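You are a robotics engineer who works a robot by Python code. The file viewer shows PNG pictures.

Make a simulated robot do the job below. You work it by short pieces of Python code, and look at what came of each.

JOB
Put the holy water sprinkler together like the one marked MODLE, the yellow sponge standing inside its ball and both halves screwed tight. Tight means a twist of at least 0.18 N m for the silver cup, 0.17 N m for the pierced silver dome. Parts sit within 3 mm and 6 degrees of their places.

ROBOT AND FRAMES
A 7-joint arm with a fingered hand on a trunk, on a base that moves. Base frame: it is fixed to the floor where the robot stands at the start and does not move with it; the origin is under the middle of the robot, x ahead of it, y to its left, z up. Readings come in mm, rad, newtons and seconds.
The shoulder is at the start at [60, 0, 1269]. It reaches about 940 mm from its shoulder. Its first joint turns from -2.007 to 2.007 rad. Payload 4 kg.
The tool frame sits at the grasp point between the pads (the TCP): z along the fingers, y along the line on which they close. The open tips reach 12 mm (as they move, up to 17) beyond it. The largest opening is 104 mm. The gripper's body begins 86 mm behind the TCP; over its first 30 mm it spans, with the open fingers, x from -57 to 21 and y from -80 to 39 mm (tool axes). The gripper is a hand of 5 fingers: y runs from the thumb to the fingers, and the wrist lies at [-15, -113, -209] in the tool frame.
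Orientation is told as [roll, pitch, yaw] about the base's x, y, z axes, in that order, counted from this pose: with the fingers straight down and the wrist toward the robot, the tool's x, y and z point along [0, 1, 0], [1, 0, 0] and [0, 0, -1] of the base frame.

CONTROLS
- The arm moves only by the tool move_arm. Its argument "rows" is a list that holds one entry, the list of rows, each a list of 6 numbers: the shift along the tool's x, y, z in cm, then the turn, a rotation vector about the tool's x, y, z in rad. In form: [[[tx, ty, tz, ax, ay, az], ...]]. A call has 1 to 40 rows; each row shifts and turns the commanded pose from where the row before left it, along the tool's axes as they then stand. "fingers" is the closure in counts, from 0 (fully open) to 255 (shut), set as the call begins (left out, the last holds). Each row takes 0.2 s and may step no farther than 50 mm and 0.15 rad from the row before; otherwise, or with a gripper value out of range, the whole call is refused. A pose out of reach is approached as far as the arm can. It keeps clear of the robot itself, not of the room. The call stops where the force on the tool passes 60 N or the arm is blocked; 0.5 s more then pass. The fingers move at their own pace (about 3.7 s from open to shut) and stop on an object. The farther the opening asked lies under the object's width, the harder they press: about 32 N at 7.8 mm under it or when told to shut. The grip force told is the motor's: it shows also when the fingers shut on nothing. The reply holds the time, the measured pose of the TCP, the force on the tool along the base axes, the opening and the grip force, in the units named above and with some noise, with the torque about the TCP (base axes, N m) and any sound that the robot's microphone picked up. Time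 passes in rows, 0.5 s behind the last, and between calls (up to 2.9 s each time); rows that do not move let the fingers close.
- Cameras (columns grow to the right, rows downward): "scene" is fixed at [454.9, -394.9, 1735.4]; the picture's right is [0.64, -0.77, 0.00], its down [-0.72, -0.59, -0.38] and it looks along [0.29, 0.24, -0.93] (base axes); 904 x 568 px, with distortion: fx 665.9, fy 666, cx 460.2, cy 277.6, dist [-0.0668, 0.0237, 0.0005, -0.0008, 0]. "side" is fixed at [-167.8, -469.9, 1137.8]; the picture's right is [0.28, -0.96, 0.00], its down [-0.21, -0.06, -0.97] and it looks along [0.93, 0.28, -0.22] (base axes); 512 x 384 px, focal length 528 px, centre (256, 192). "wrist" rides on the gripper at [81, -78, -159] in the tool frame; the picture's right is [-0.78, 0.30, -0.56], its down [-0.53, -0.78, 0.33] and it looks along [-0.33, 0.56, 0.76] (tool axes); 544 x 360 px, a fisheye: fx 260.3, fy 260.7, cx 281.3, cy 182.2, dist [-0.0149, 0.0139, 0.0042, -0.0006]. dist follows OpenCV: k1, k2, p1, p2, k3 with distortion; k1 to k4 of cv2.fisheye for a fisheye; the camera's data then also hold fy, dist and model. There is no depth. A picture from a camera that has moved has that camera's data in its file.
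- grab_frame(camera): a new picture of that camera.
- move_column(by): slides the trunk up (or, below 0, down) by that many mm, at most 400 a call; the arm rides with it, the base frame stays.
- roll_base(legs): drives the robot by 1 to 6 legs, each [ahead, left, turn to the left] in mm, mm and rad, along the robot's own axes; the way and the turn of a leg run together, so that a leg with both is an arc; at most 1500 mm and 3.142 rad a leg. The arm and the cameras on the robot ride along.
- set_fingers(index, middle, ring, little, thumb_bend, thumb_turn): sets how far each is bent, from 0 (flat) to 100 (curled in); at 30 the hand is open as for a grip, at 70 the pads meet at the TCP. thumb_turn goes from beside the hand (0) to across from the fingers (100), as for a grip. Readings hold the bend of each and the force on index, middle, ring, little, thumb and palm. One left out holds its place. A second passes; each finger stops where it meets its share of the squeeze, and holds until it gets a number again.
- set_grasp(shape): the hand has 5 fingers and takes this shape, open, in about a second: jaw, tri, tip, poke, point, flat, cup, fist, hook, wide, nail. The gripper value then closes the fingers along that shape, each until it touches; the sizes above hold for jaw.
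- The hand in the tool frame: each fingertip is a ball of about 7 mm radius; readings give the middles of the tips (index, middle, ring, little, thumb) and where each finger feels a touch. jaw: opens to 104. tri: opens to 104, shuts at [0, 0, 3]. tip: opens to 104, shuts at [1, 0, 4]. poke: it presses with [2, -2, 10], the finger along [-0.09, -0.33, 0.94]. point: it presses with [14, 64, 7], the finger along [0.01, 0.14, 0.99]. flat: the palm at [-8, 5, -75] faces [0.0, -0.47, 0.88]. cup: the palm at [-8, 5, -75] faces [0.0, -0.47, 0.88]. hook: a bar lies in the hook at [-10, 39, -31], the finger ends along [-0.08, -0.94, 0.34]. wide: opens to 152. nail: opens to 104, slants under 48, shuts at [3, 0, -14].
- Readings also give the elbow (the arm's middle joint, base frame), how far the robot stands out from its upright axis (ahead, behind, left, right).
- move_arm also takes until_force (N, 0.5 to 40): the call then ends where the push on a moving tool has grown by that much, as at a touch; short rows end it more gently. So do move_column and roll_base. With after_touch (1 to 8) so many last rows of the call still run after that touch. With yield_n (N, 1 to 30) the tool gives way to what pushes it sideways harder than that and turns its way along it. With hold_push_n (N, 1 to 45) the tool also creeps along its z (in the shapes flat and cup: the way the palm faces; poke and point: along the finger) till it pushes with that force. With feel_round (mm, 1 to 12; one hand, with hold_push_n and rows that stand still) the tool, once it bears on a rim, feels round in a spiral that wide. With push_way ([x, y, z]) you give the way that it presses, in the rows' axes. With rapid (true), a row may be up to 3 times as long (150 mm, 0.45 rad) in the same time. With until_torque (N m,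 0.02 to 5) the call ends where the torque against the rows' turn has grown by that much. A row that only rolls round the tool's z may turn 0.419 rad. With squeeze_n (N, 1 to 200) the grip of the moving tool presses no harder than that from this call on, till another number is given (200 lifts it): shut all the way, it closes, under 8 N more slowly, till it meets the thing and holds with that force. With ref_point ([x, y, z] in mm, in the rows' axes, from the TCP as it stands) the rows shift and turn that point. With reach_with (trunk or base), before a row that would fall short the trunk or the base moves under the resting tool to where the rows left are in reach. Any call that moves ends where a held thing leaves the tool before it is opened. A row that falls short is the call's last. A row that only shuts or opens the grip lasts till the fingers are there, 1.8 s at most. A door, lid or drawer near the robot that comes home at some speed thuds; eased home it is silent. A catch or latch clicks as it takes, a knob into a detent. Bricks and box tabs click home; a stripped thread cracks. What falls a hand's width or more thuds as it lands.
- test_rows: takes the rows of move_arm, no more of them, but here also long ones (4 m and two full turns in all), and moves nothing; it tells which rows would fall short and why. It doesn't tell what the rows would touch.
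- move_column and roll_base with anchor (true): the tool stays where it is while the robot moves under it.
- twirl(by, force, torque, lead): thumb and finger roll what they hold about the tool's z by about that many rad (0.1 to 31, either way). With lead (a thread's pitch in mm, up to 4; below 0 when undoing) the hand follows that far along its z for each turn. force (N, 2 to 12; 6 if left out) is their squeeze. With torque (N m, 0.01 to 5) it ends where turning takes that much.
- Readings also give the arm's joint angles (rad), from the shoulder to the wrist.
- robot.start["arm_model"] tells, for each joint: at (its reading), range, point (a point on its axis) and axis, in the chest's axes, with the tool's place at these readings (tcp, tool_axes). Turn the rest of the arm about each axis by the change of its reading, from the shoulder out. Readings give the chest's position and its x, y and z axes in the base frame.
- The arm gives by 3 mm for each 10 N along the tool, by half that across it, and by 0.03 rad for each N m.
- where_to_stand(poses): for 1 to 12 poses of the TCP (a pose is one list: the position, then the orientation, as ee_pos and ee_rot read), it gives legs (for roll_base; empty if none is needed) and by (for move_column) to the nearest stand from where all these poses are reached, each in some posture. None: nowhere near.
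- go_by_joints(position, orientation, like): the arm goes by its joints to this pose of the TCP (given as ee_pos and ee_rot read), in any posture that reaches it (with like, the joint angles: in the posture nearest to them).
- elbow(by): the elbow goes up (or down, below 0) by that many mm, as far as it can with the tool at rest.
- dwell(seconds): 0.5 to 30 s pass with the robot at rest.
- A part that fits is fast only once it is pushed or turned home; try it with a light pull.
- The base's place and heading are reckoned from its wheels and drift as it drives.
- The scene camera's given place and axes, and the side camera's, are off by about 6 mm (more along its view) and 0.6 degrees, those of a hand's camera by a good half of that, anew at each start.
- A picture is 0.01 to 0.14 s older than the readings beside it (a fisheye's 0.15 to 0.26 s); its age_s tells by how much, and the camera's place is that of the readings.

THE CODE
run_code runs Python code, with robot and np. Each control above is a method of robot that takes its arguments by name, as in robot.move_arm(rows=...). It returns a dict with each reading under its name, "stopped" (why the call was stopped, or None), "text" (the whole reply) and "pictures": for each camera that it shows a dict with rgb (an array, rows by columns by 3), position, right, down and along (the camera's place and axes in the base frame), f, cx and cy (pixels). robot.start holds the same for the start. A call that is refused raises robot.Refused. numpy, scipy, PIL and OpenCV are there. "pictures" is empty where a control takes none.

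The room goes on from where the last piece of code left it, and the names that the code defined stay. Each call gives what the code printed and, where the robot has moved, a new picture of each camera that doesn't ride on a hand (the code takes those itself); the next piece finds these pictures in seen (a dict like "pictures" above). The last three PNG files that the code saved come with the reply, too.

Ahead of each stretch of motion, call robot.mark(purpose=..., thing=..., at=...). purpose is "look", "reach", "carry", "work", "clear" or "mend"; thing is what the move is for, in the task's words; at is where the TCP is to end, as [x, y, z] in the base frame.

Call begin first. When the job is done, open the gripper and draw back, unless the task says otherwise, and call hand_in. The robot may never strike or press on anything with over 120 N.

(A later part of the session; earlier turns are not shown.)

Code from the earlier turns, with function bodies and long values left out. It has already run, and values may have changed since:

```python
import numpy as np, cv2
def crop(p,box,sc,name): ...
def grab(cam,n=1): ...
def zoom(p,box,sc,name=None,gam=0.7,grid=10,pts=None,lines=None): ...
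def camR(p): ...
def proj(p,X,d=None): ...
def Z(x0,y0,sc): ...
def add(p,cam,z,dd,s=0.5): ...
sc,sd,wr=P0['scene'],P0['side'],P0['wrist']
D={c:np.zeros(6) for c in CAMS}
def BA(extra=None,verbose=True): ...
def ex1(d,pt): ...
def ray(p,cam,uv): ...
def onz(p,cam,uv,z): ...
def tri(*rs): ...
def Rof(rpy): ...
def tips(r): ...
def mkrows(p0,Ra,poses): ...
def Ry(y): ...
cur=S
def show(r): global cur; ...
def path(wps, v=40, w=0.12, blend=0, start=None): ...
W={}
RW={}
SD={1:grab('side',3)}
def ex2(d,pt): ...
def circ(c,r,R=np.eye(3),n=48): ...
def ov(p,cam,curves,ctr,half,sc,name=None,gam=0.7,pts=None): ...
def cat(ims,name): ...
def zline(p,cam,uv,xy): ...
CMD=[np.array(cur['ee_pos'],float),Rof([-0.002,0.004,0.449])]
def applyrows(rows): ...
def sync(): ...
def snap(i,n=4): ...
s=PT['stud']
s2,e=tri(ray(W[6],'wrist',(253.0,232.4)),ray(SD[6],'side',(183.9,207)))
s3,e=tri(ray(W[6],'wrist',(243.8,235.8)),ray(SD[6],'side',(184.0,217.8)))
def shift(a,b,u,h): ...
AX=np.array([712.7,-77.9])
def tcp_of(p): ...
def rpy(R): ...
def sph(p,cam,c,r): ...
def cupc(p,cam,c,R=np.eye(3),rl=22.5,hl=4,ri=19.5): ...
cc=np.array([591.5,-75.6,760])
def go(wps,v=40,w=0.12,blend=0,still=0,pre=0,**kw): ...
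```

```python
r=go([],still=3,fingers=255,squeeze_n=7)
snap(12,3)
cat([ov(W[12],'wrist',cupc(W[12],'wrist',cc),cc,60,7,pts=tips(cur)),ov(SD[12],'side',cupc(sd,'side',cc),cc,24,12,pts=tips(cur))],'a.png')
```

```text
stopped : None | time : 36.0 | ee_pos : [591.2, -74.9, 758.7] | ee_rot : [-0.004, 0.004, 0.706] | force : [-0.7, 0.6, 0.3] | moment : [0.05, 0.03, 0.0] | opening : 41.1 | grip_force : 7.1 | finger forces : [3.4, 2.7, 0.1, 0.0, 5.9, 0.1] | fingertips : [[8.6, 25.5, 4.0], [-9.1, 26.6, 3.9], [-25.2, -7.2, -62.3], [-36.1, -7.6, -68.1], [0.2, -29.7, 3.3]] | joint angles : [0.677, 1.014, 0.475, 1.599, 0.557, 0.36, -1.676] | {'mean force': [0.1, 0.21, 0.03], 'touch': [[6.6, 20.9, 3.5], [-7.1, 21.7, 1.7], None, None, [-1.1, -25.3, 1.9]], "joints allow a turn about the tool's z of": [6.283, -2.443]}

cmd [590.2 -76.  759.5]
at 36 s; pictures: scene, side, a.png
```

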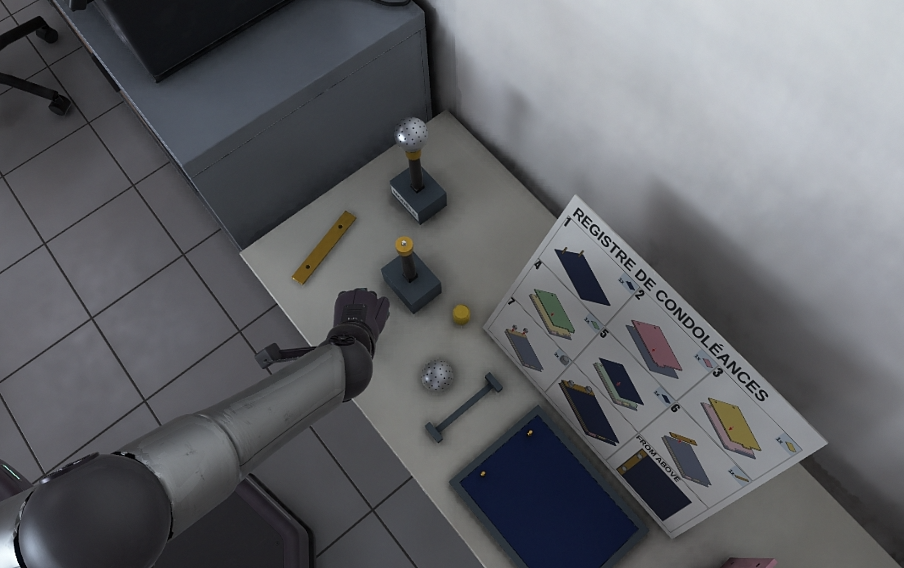

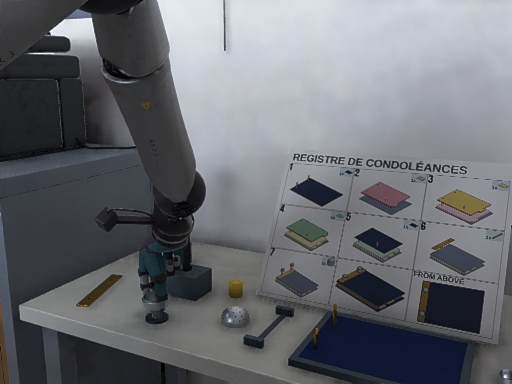

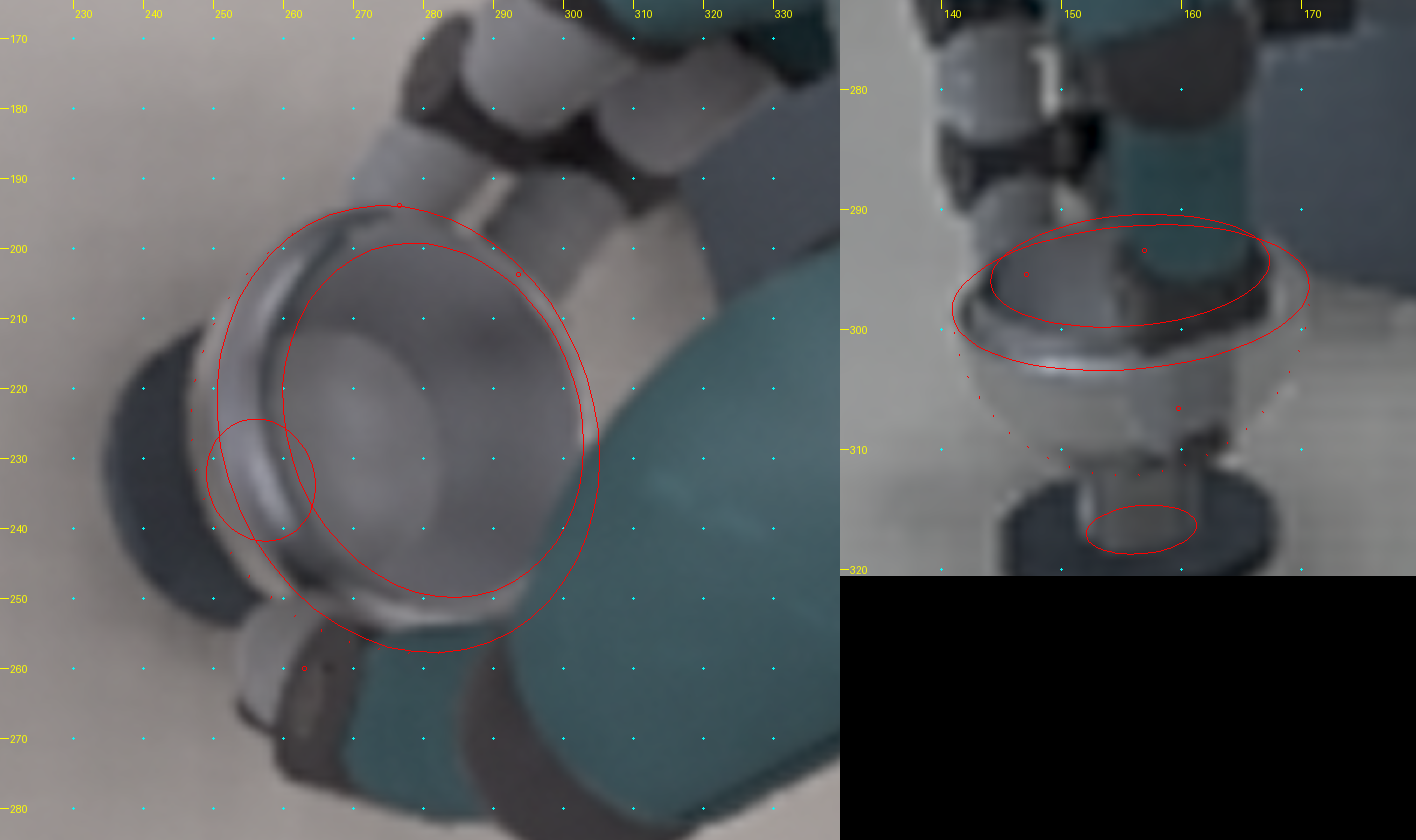

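```python
robot.mark(purpose='carry',thing='silver cup',at=[712.7,-77.0,924])
r=go([(CMD[0]+[0,0,22],0.7)],v=7,pre=2,squeeze_n=16)
W[13]=grab('wrist',2); SD[13]=grab('side',2); RW[13]=cur
c13=cc+(np.array(cur['ee_pos'])-RW[12]['ee_pos'])
cat([ov(W[13],'wrist',cupc(W[13],'wrist',c13),c13,60,7,pts=tips(cur)),ov(SD[13],'side',cupc(sd,'side',c13),cc,28,12,pts=tips(cur))],'a.png')
```

```text
stopped : None | time : 38.0 | ee_pos : [591.9, -76.1, 781.7] | ee_rot : [-0.004, 0.004, 0.706] | force : [-0.7, 0.1, 0.2] | moment : [-0.01, 0.02, 0.0] | opening : 39.2 | grip_force : 15.8 | finger forces : [7.0, 6.9, 0.0, 0.1, 13.9, 0.1] | fingertips : [[9.2, 25.0, 4.6], [-9.3, 26.4, 3.8], [-25.3, -4.7, -65.5], [-36.9, -6.1, -70.3], [0.6, -28.7, 3.4]] | joint angles : [0.67, 0.956, 0.466, 1.613, 0.553, 0.391, -1.639] | {'touch': [[8.2, 21.3, 2.5], [-8.2, 21.9, 3.6], None, None, [-1.3, -25.0, 1.9]], "joints allow a turn about the tool's z of": [6.283, -2.443]}

cmd [590.2 -76.  781.5]
at 38 s; pictures: scene, side, a.png
```

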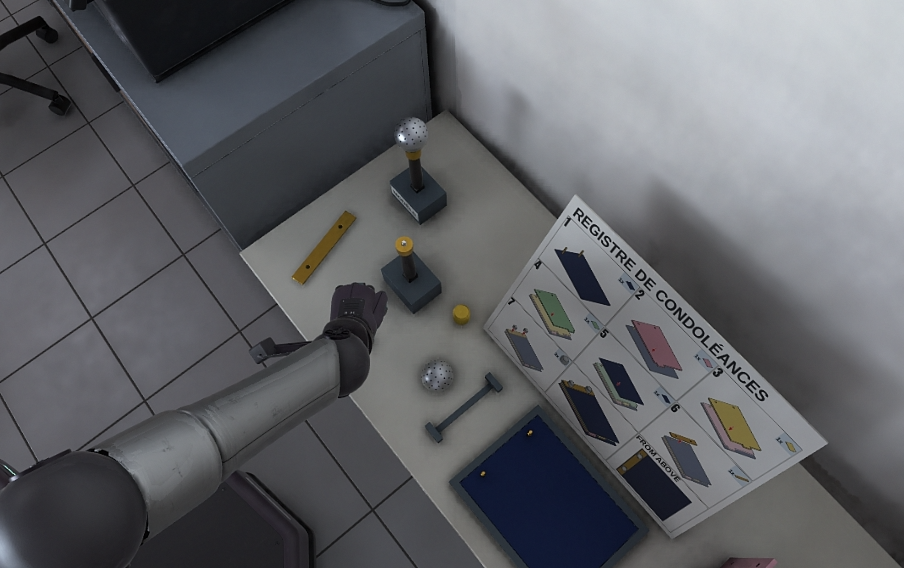

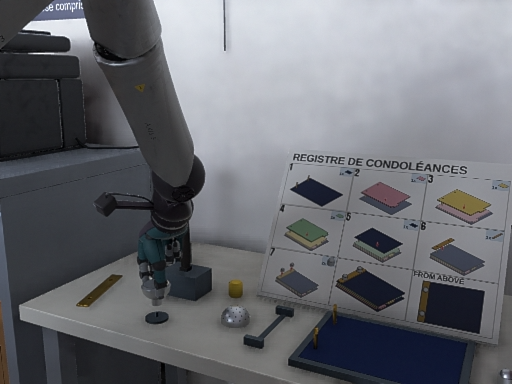

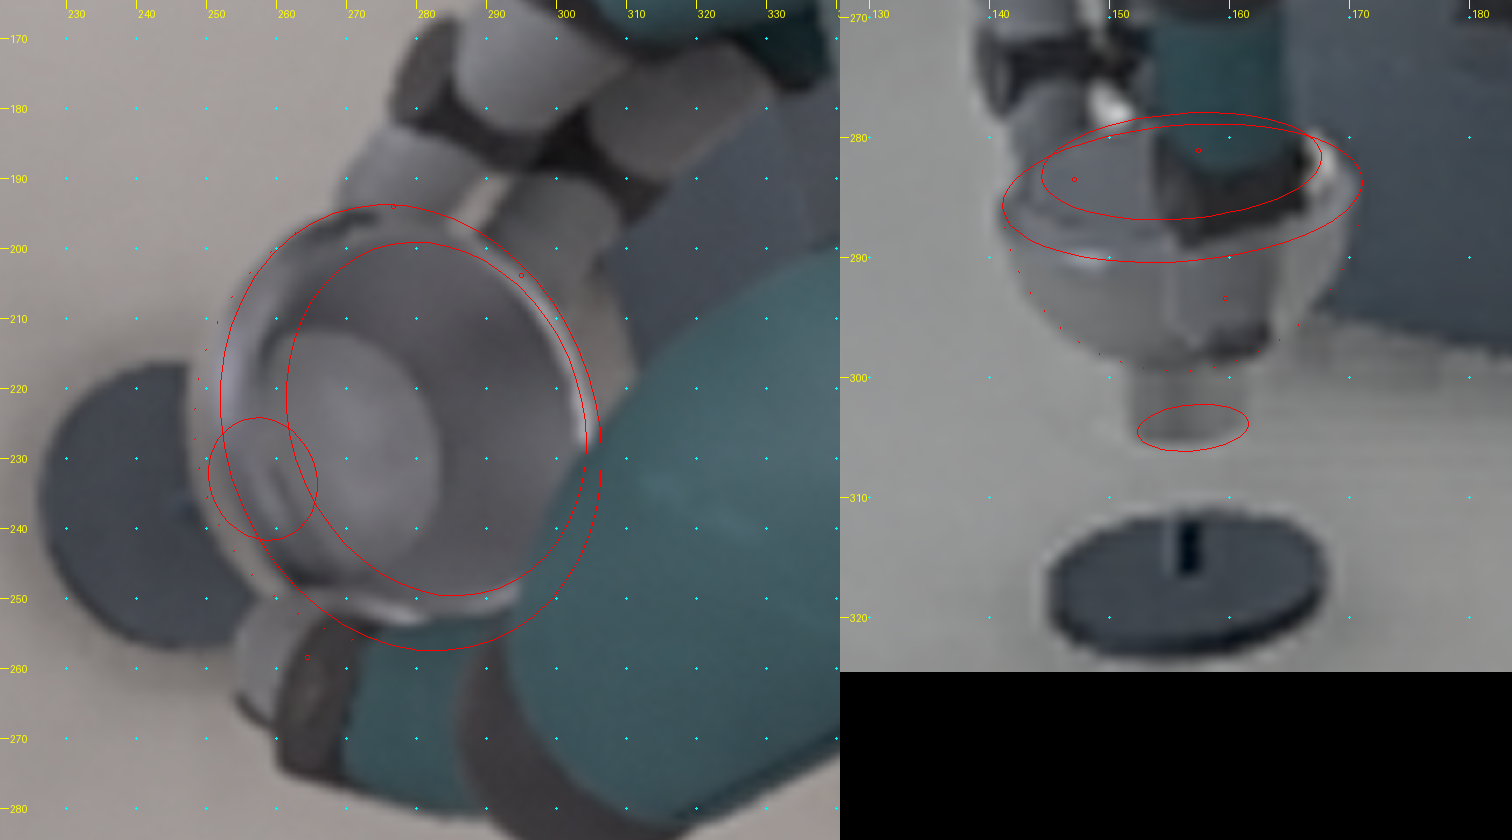

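```python
r=go([([605,-76,935],0.95),([700,-78,958],1.1),([712.0,-78.3,940],1.1)],v=32,blend=1.0,still=3)
snap(14,4)
c14=np.array(cur['ee_pos'])+[0,0,1.3]
colc=[circ(s2,2.8),circ(np.r_[AX,882.5],12.2),circ(np.r_[AX,868.5],12.2)]
cat([ov(W[14],'wrist',cupc(W[14],'wrist',c14)+colc,c14-[0,0,25],50,8),ov(SD[14],'side',cupc(sd,'side',c14)+colc,c14-[0,0,30],28,12)],'a.png')
cat([ov(W[14],'wrist',[],c14-[0,0,25],50,8),ov(SD[14],'side',[],c14-[0,0,30],28,12)],'b.png')
```

```text
stopped : None | time : 40.9 | ee_pos : [714.3, -78.0, 940.0] | ee_rot : [0.003, 0.004, 1.102] | force : [0.6, 0.0, -0.5] | moment : [0.01, -0.05, 0.0] | opening : 39.3 | grip_force : 16.2 | finger forces : [8.1, 6.8, 0.0, 0.0, 14.2, 0.1] | fingertips : [[9.2, 25.0, 4.6], [-9.3, 26.4, 3.8], [-25.3, -4.1, -64.7], [-36.9, -6.1, -70.3], [-0.1, -29.5, 2.5]] | joint angles : [0.431, 1.061, 0.375, 0.766, 0.321, 1.222, -1.456] | {'mean force': [0.7, 0.2, -0.85], 'touch': [[6.7, 21.9, 3.6], [-8.1, 22.1, 3.1], None, None, [-0.8, -24.7, 1.4]], "joints allow a turn about the tool's z of": [3.142, -0.349]}

cmd [712.  -78.3 940. ]
at 41 s; pictures: scene, side, a.png, b.png
```

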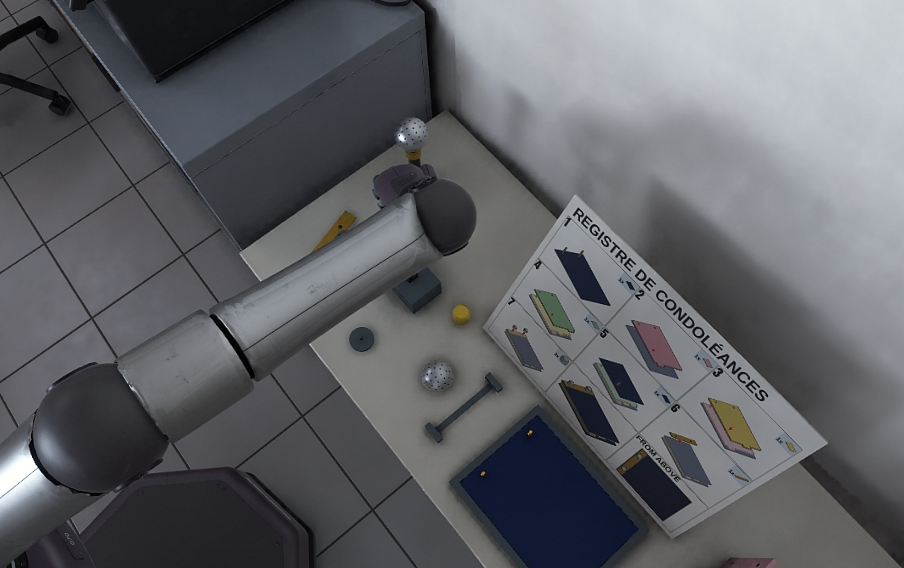

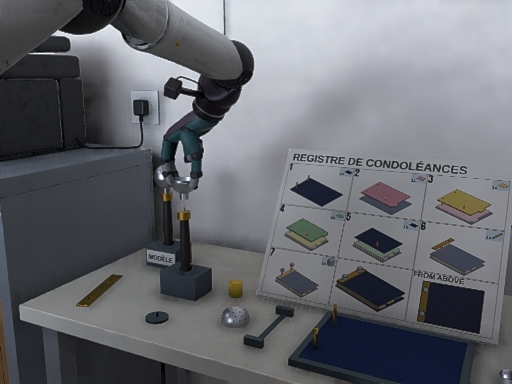

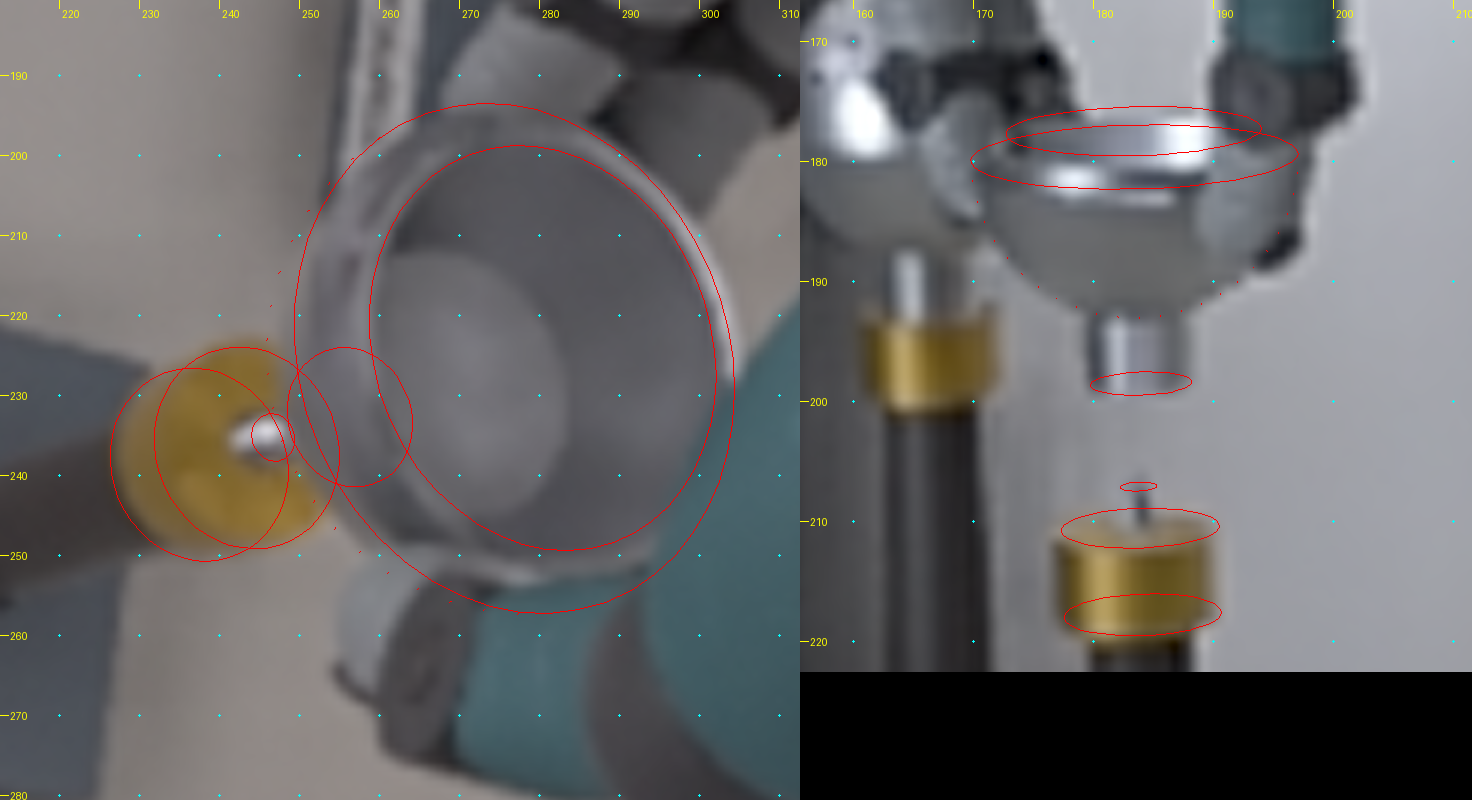

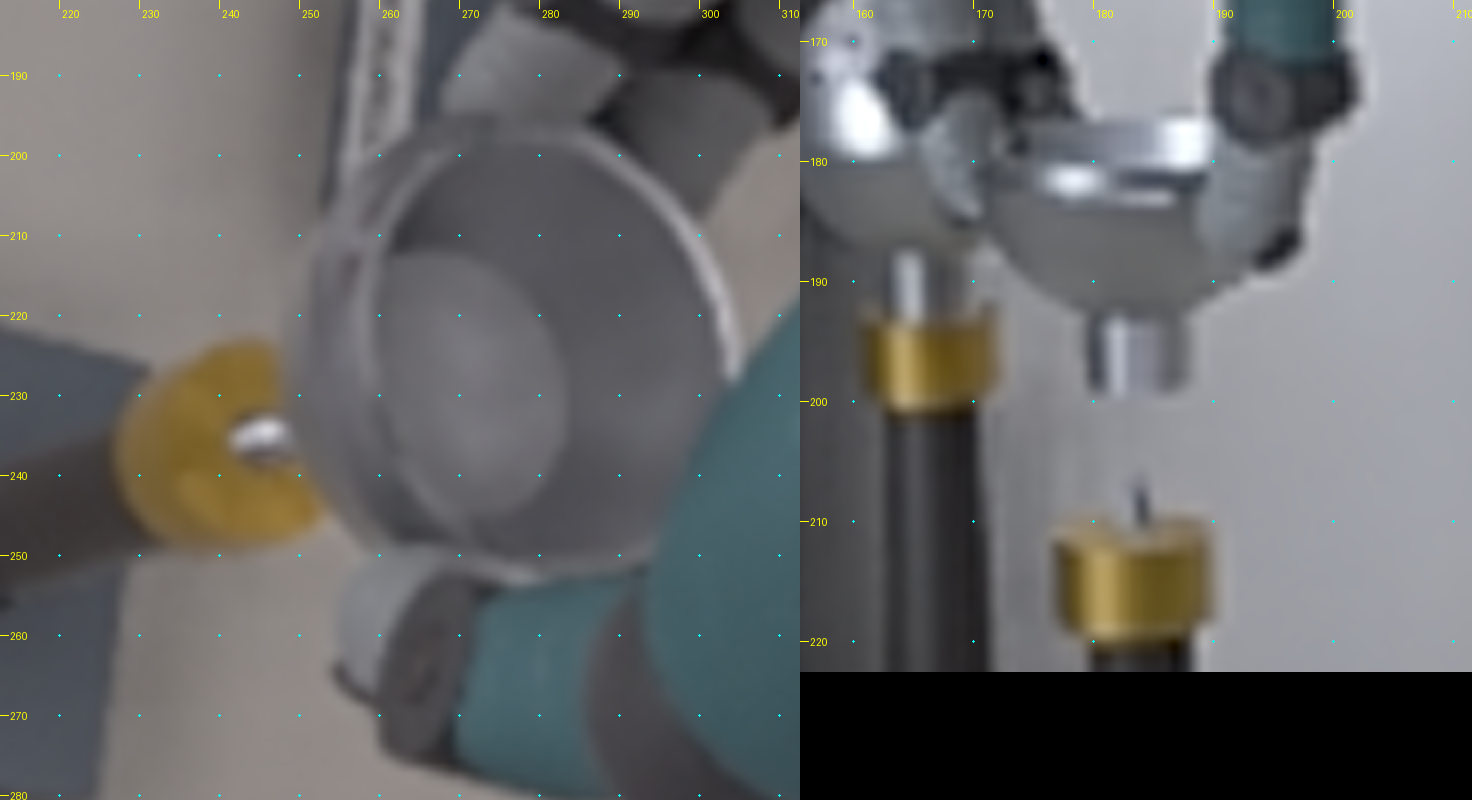

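```python
r=go([(CMD[0]+[-2.6,0.3,-13],1.1)],v=6,still=3)
snap(15,4)
c15=np.array(cur['ee_pos'])+[0,0,1.3]
cat([ov(W[15],'wrist',cupc(W[15],'wrist',c15)+colc,c15-[0,0,20],45,9),ov(SD[15],'side',cupc(sd,'side',c15)+colc,c15-[0,0,30],24,14)],'a.png')
cat([ov(W[15],'wrist',[],c15-[0,0,20],45,9),ov(SD[15],'side',[],c15-[0,0,30],24,14)],'b.png')
print(tcp_of(W[15])[0])
```

```text
stopped : None | time : 42.4 | ee_pos : [711.4, -77.6, 926.7] | ee_rot : [0.003, 0.004, 1.102] | force : [0.0, -0.2, -1.5] | moment : [-0.02, -0.01, -0.02] | opening : 39.3 | grip_force : 16.0 | finger forces : [8.1, 6.9, 0.0, 0.1, 14.4, 0.0] | fingertips : [[9.2, 25.0, 4.6], [-9.3, 26.4, 3.8], [-25.3, -4.1, -64.7], [-36.9, -6.1, -70.3], [1.8, -30.1, 3.0]] | joint angles : [0.438, 1.065, 0.379, 0.801, 0.323, 1.19, -1.475] | {'mean force': [-0.1, -0.16, -1.19], 'touch': [[7.6, 20.5, 3.1], [-7.7, 22.3, 2.4], None, None, [-1.0, -25.3, 2.3]], "joints allow a turn about the tool's z of": [3.142, -0.349]}

cmd [709.4 -78.  927. ]
[711.88877277 -81.48554916 925.97897113]
at 42 s; pictures: scene, side, a.png, b.png
```

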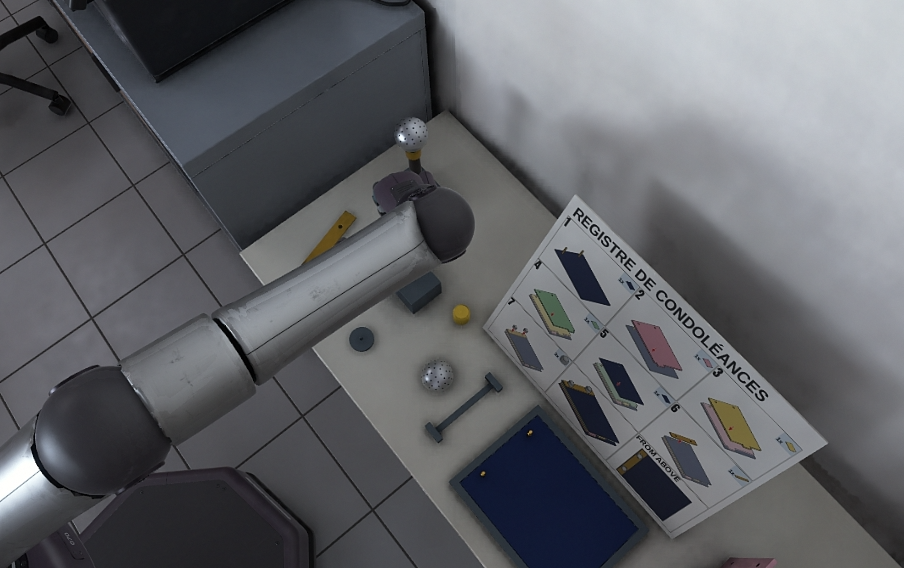

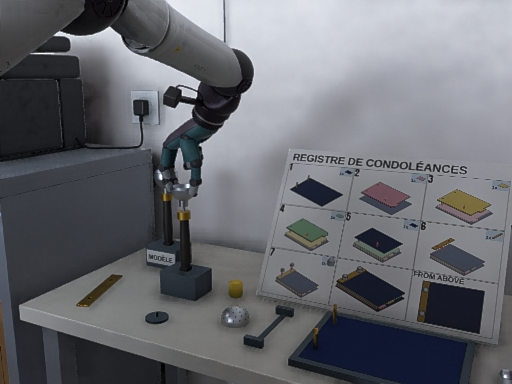

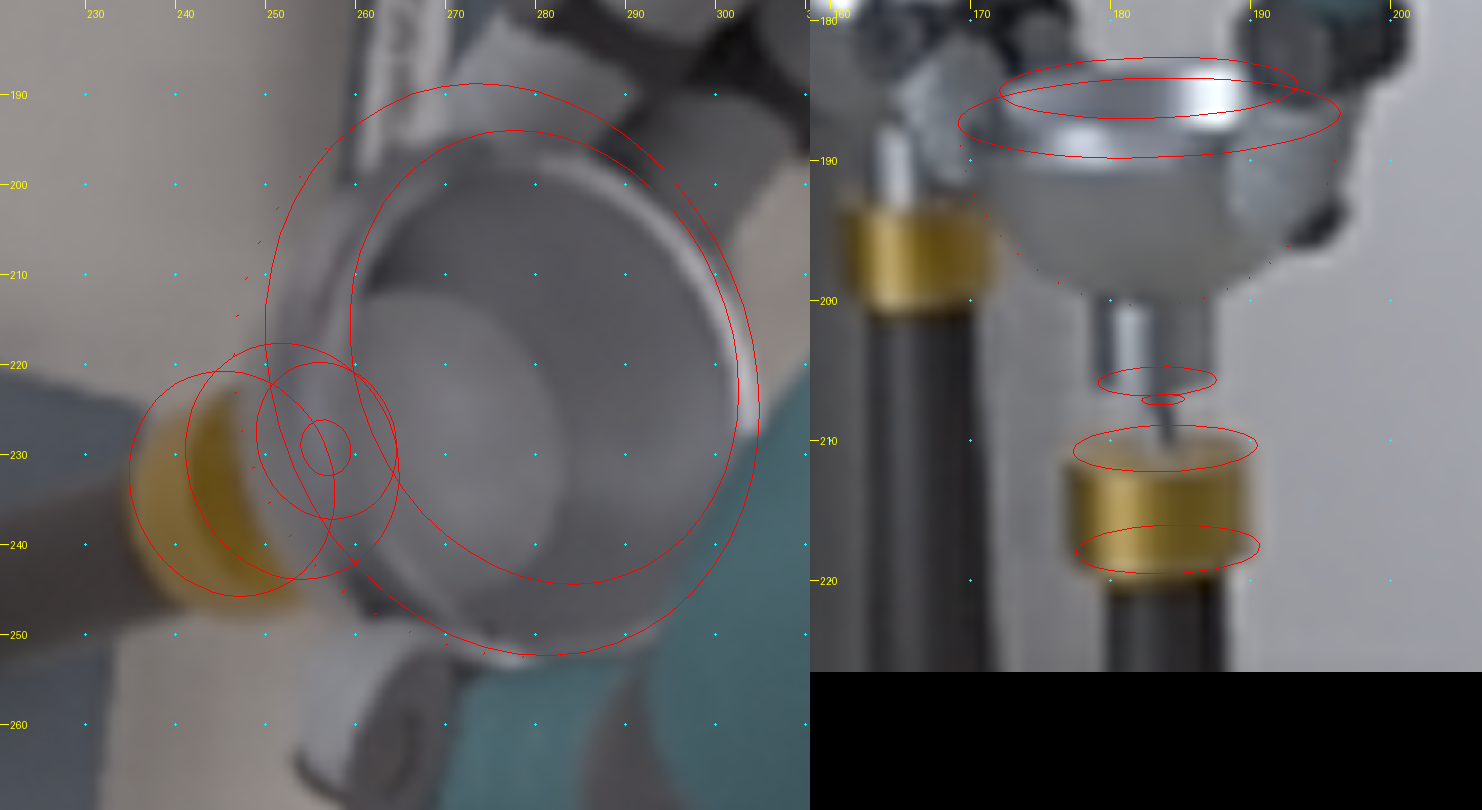

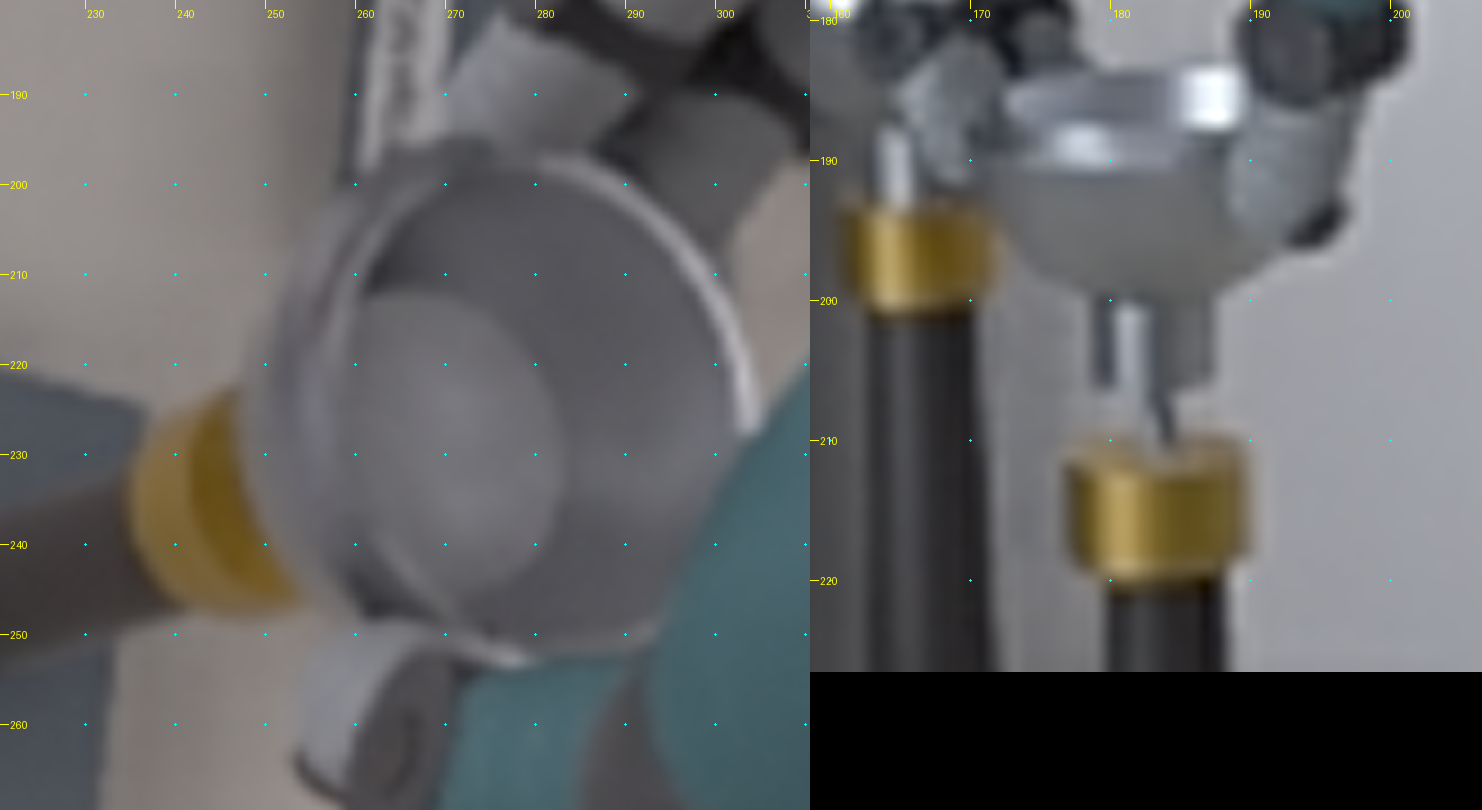

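```python
r=go([(CMD[0]+[0.3,-0.7,-1.0],1.1),(CMD[0]+[0.3,-0.7,-10],1.1)],v=1.0,until_force=4)
snap(16,3)
def view(i,zc=910,name='a.png'):
    ctr=np.r_[AX,zc]
    cat([zoom(W[i],(225,178,315,268),8),ov(SD[i],'side',[],ctr,24,15)],name)
view(16)
```

```text
stopped : stopped in row 9: the force on the tool changed by as much as was asked; the commanded pose now lies on the row's line, as far along as the tool got | time : 44.7 | ee_pos : [711.6, -77.1, 923.0] | ee_rot : [0.003, 0.004, 1.102] | force : [0.3, 0.2, 1.9] | moment : [0.01, -0.01, 0.01] | opening : 39.5 | grip_force : 16.4 | finger forces : [8.0, 7.2, 0.1, 0.1, 14.8, 0.0] | fingertips : [[9.2, 25.0, 4.6], [-9.3, 25.6, 3.6], [-25.3, -4.1, -64.7], [-36.9, -6.1, -70.3], [0.0, -30.5, 3.4]] | joint angles : [0.442, 1.066, 0.379, 0.806, 0.323, 1.183, -1.478] | {'touch': [[7.2, 21.2, 3.5], [-8.4, 21.1, 3.0], None, None, [-1.5, -25.1, 2.4]], "joints allow a turn about the tool's z of": [3.142, -0.349], 'stopped in row 9': "the force on the tool changed by as much as was asked; the commanded pose now lies on the row's line, as far along as the tool got"}

cmd [711.6 -77.1 923. ]
at 45 s; pictures: scene, side, a.png
```

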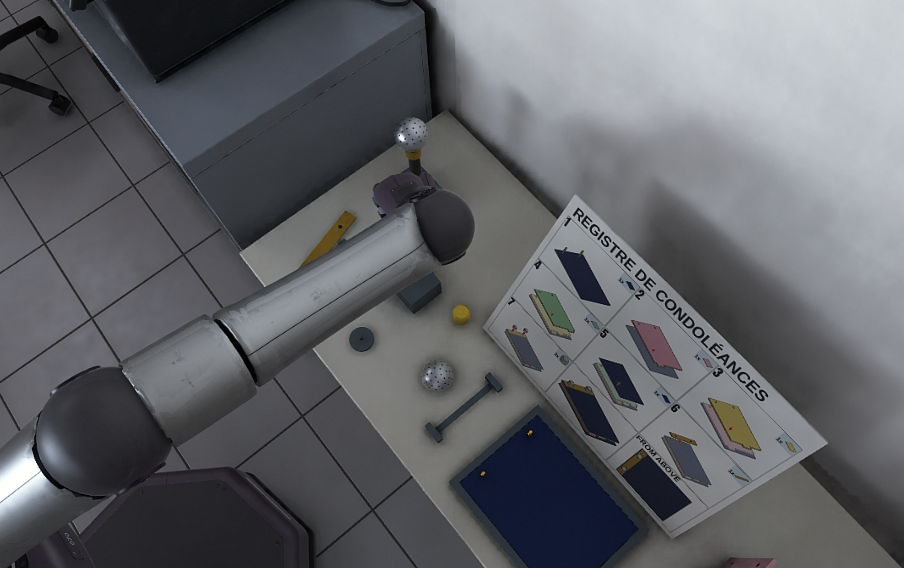

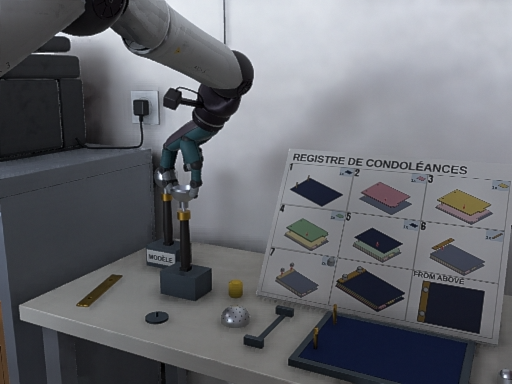

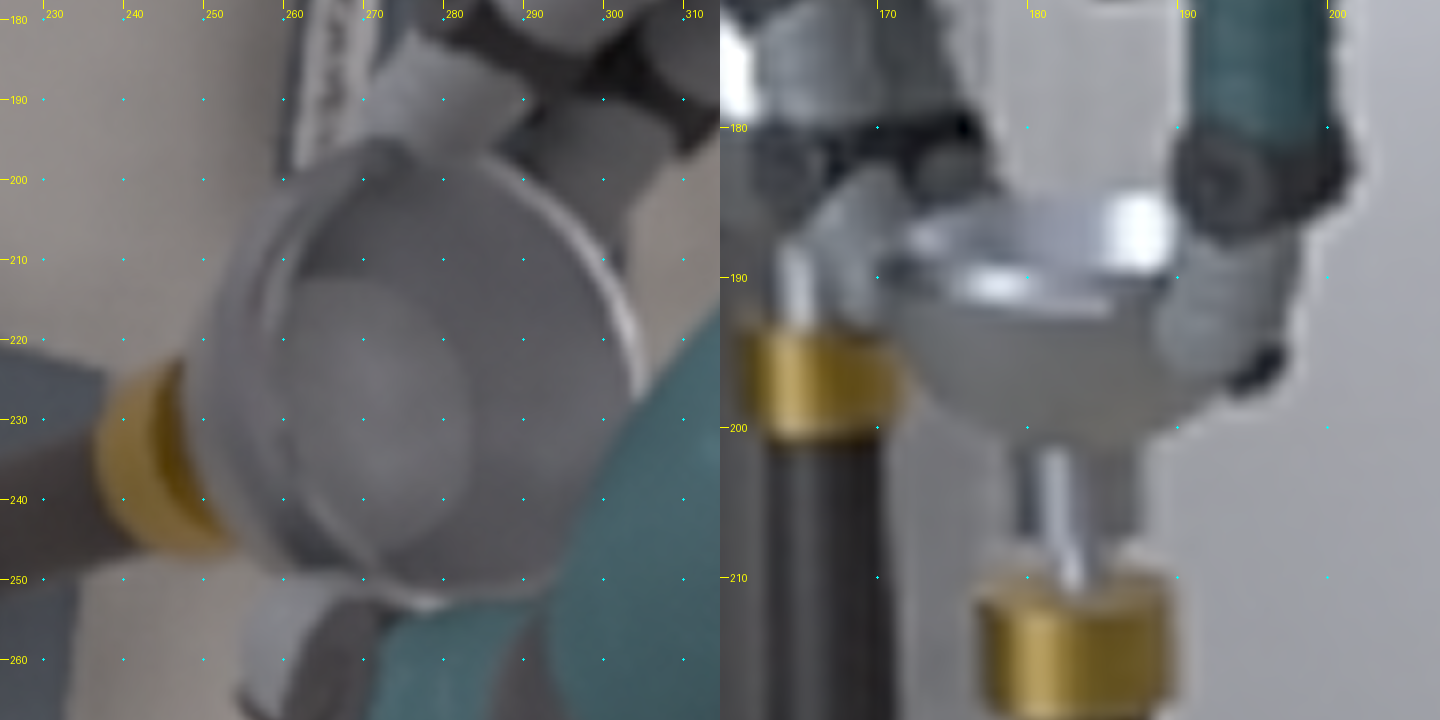

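```python
def turn(a,step=0.15,ref=(0,0,0),dz=0,still=0,**kw):
    n=int(np.ceil(abs(a)/step)); s=np.r_[0.5,np.ones(n-1),0.5] if n>2 else np.ones(n); s=s/s.sum()
    rows=[[0,0,float(dz/10*k),0,0,float(a*k)] for k in s]+[[0]*6]*still
    if any(ref): kw['ref_point']=[float(v) for v in ref]
    r=show(robot.move_arm(rows=[rows],**kw)); sync(); return r
robot.mark(purpose='work',thing='silver cup',at=[712.5,-77.5,917])
r=turn(1.4,0.12,ref=(-0.7,-0.3,0),hold_push_n=4,until_torque=0.15)
print(r['text'])
snap(17,3); view(17)
```

```text
stopped : None | time : 47.8 | ee_pos : [712.3, -76.4, 918.5] | ee_rot : [-0.001, -0.002, -0.301] | force : [2.4, -0.5, 2.0] | moment : [-0.03, -0.06, 0.05] | opening : 39.5 | grip_force : 15.6 | finger forces : [8.4, 7.4, 0.0, 0.0, 14.0, 0.1] | fingertips : [[9.2, 25.0, 4.6], [-9.3, 25.6, 3.6], [-25.3, -4.1, -64.7], [-36.9, -6.1, -70.3], [-0.8, -29.3, 2.7]] | joint angles : [-0.147, 0.794, -0.408, 1.354, 0.354, 0.412, -0.031] | {'touch': [[6.9, 21.0, 3.1], [-8.1, 21.4, 2.7], None, None, [-1.0, -25.3, 2.4]], "joints allow a turn about the tool's z of": [1.745, -1.745]}

time: 47.8
ee_pos: [712.3, -76.4, 918.5]
ee_rot: [-0.001, -0.002, -0.301]
force: [2.4, -0.5, 2.0]
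moment: [-0.03, -0.06, 0.05]
opening: 39.5
grip_force: 15.6
shape: tri
bend: [56.0, 56.0, 100.0, 100.0, 55.0, 100.0]
finger forces: [8.4, 7.4, 0.0, 0.0, 14.0, 0.1]
fingertips: [[9.2, 25.0, 4.6], [-9.3, 25.6, 3.6], [-25.3, -4.1, -64.7], [-36.9, -6.1, -70.3], [-0.8, -29.3, 2.7]]
touch: [[6.9, 21.0, 3.1], [-8.1, 21.4, 2.7], -, -, [-1.0, -25.3, 2.4]]
joint angles: [-0.147, 0.794, -0.408, 1.354, 0.354, 0.412, -0.031]
elbow: [307.7, 34.0, 1299.6]
joints allow a turn about the tool's z of: [1.745, -1.745]
trunk travel left (down, up): [-635.0, 355.0]
robot x, y, heading: [-0.7, -2.1, 0.001]
stands out: [772.0, 276.0, 276.0, 276.0]
chest position: [2.1, 1.1, 1054.2]
chest axes: [[1.0, 0.0, -0.0019], [0.0, 1.0, -0.0007], [0.0019, 0.0007, 1.0]]
at 48 s; pictures: scene, side, a.png
```

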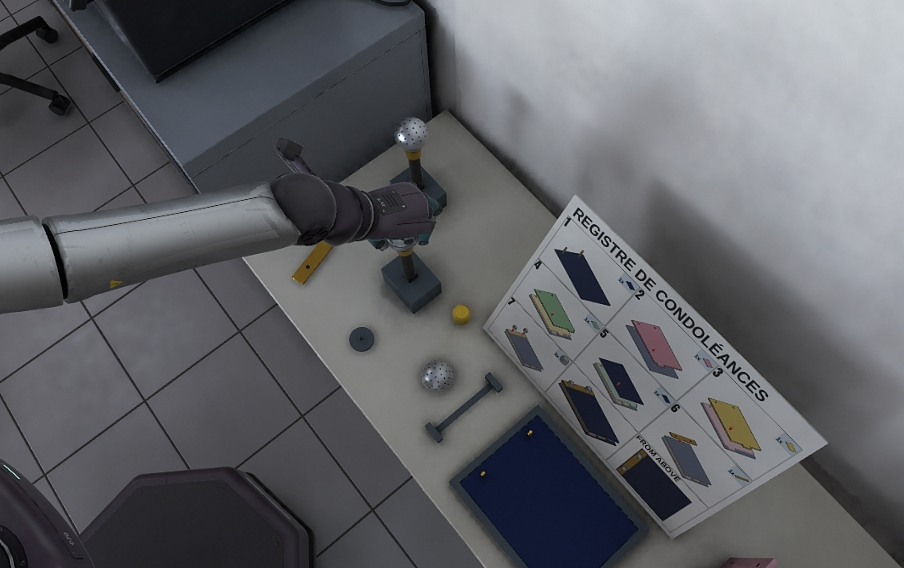

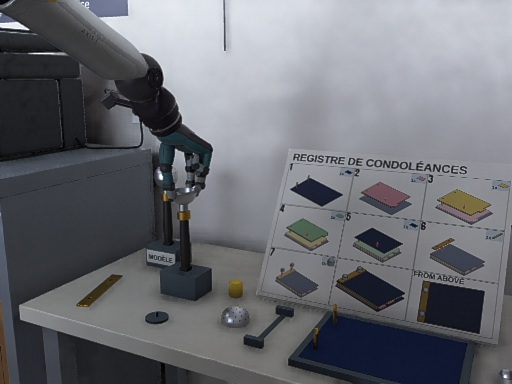

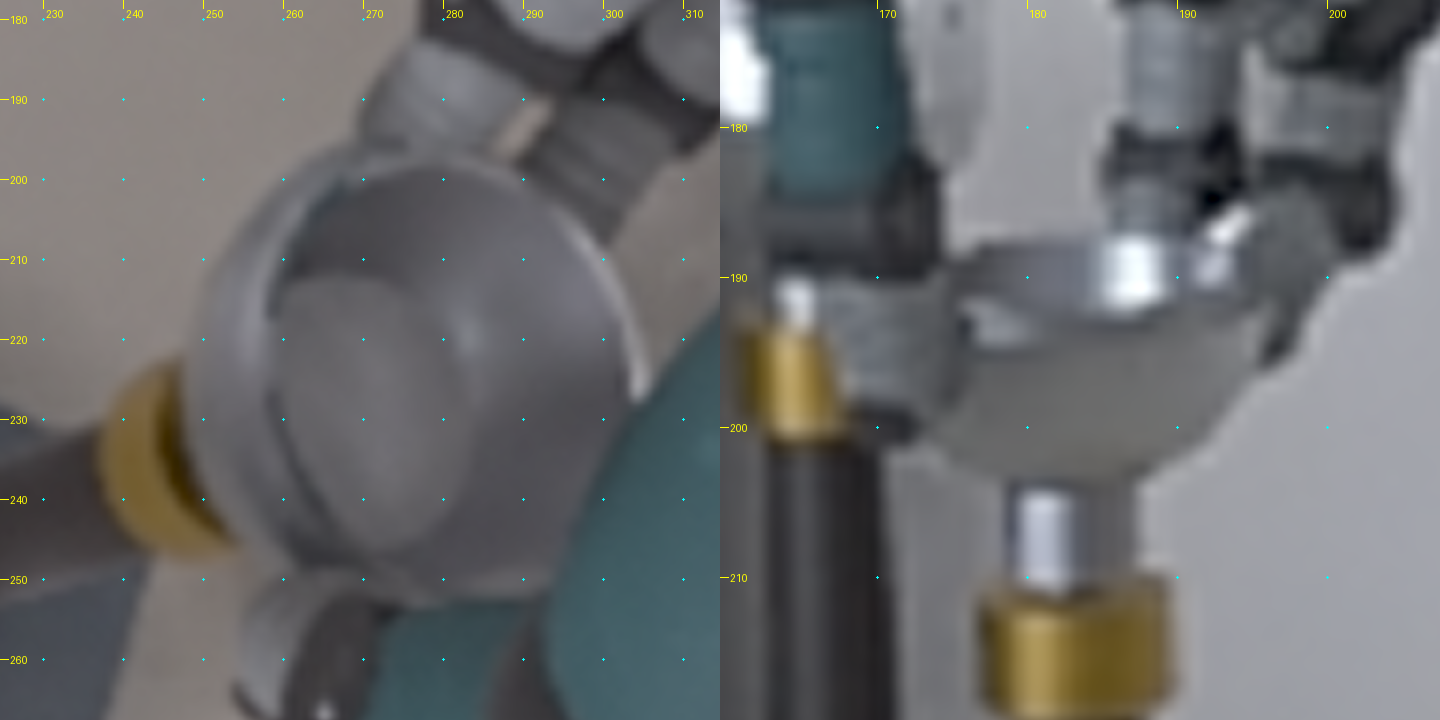

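```python
def turn(a,step=0.15,ref=(0,0,0),dz=0,still=0,shift=(0,0),**kw):
    n=int(np.ceil(abs(a)/step)); s=np.r_[0.5,np.ones(n-1),0.5] if n>2 else np.ones(n); s=s/s.sum()
    rows=[[0,0,float(dz/10*k),0,0,float(a*k)] for k in s]+[[0]*6]*still
    d=CMD[1].T@np.r_[shift,0]/10; rows[0][0]=float(d[0]); rows[0][1]=float(d[1])
    if any(ref): kw['ref_point']=[float(v) for v in ref]
    r=show(robot.move_arm(rows=[rows],**kw)); sync(); return r
r=turn(1.45,0.12,ref=(-0.5,-0.3,0),shift=(0.4,-0.7),hold_push_n=4,until_torque=0.2,still=2)
snap(18,3); view(18)
```

```text
stopped : None | time : 51.3 | ee_pos : [713.3, -77.5, 917.4] | ee_rot : [0.002, -0.005, -1.749] | force : [1.2, -0.6, 3.6] | moment : [-0.02, 0.02, 0.04] | opening : 39.5 | grip_force : 16.0 | finger forces : [8.1, 7.1, 0.0, 0.0, 14.1, 0.0] | fingertips : [[9.2, 25.0, 4.6], [-9.3, 25.6, 3.6], [-25.3, -4.1, -64.7], [-36.9, -6.1, -70.3], [-0.8, -29.3, 2.7]] | joint angles : [-0.353, 1.29, -1.077, 0.674, 0.361, 1.482, 1.573] | {'mean force': [0.14, -0.71, 3.76], 'touch': [[6.6, 20.5, 3.2], [-7.9, 21.9, 2.0], None, None, [-0.4, -25.1, 1.8]], "joints allow a turn about the tool's z of": [0.349, -3.316]}
at 51 s; pictures: scene, side, a.png
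```

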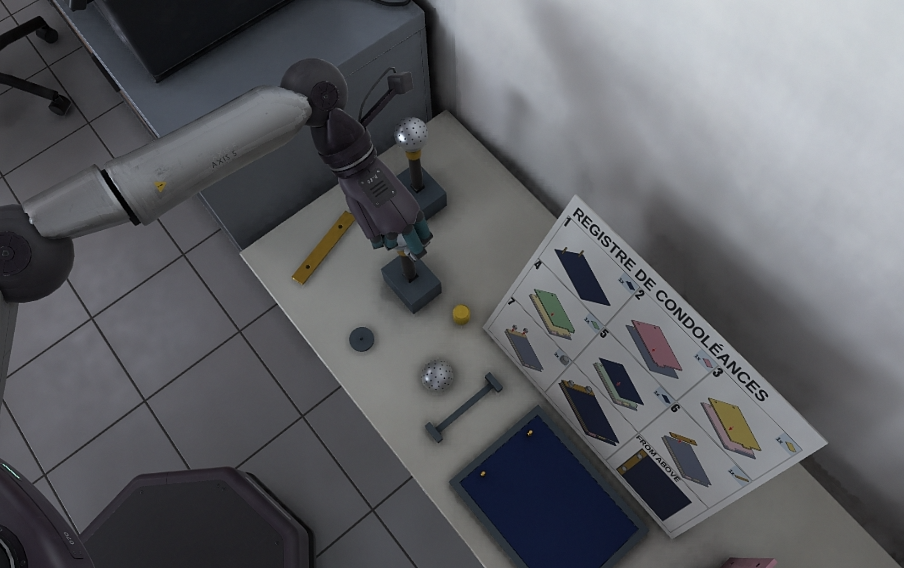

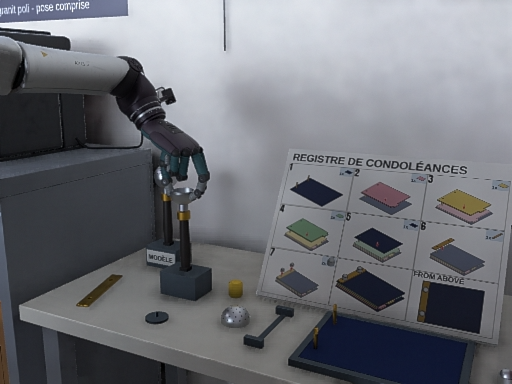

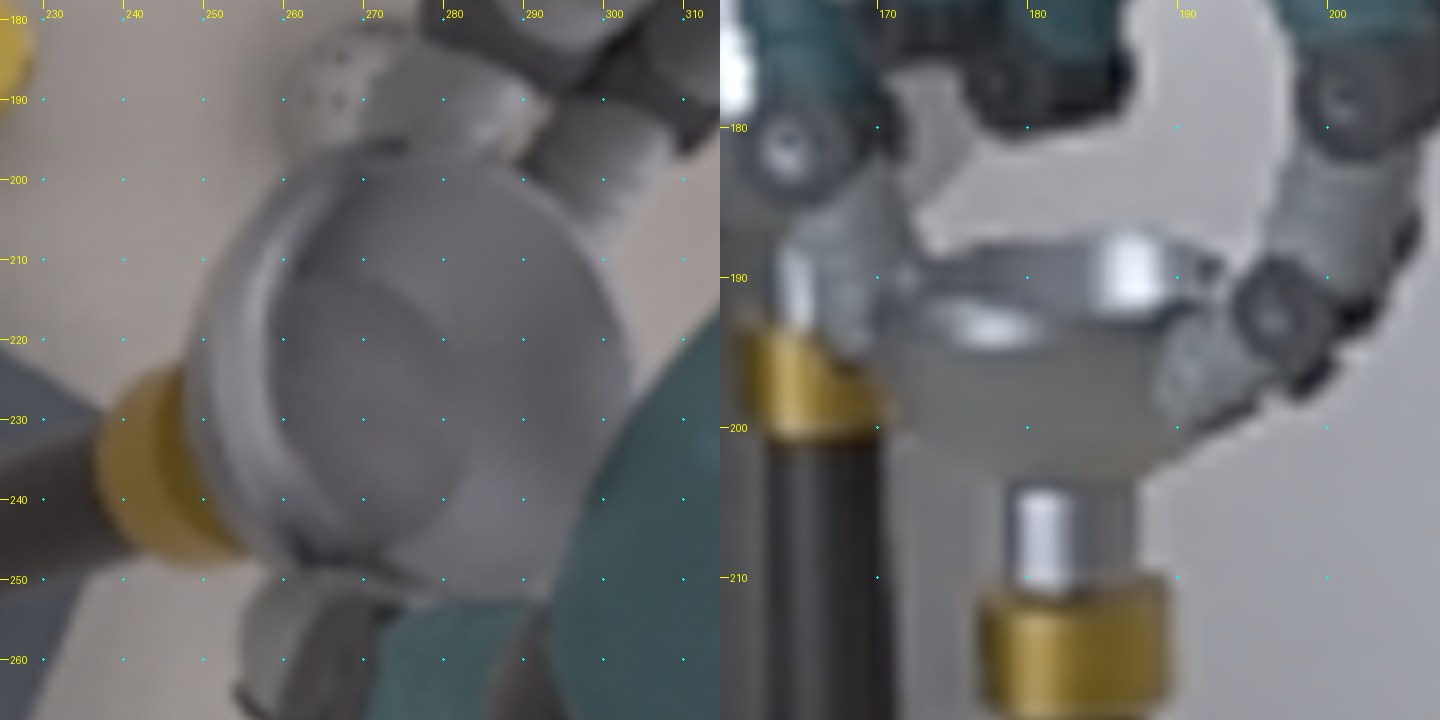

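```python
def windback(a,step=0.25,fingers=95,pre=3,dz=0):
    n=int(np.ceil(abs(a)/step)); s=np.r_[0.4,np.ones(n-1),0.6]; s=s/s.sum()
    rows=[[0]*6]*pre+[[0,0,0,0,0,float(-a*k)] for k in s]+[[0,0,dz/10,0,0,0]]
    r=show(robot.move_arm(rows=[rows],fingers=fingers)); sync(); return r
r=windback(2.8,pre=2,dz=-1.0)
snap(19,3); view(19)
```

```text
stopped : None | time : 56.2 | ee_pos : [711.7, -79.0, 915.9] | ee_rot : [0.001, 0.001, 1.057] | force : [0.0, 0.5, 0.5] | moment : [-0.03, 0.02, 0.02] | opening : 65.5 | grip_force : 0.0 | finger forces : [0.1, 0.0, 0.0, 0.0, 0.0, 0.1] | fingertips : [[9.2, 40.2, 3.6], [-9.1, 39.2, 4.8], [-25.2, -7.0, -56.1], [-36.1, -8.1, -62.2], [0.1, -41.4, 2.9]] | joint angles : [0.471, 1.073, 0.442, 0.836, 0.267, 1.127, -1.436] | {"joints allow a turn about the tool's z of": [3.142, -0.524]}
at 56 s; pictures: scene, side, a.png
```

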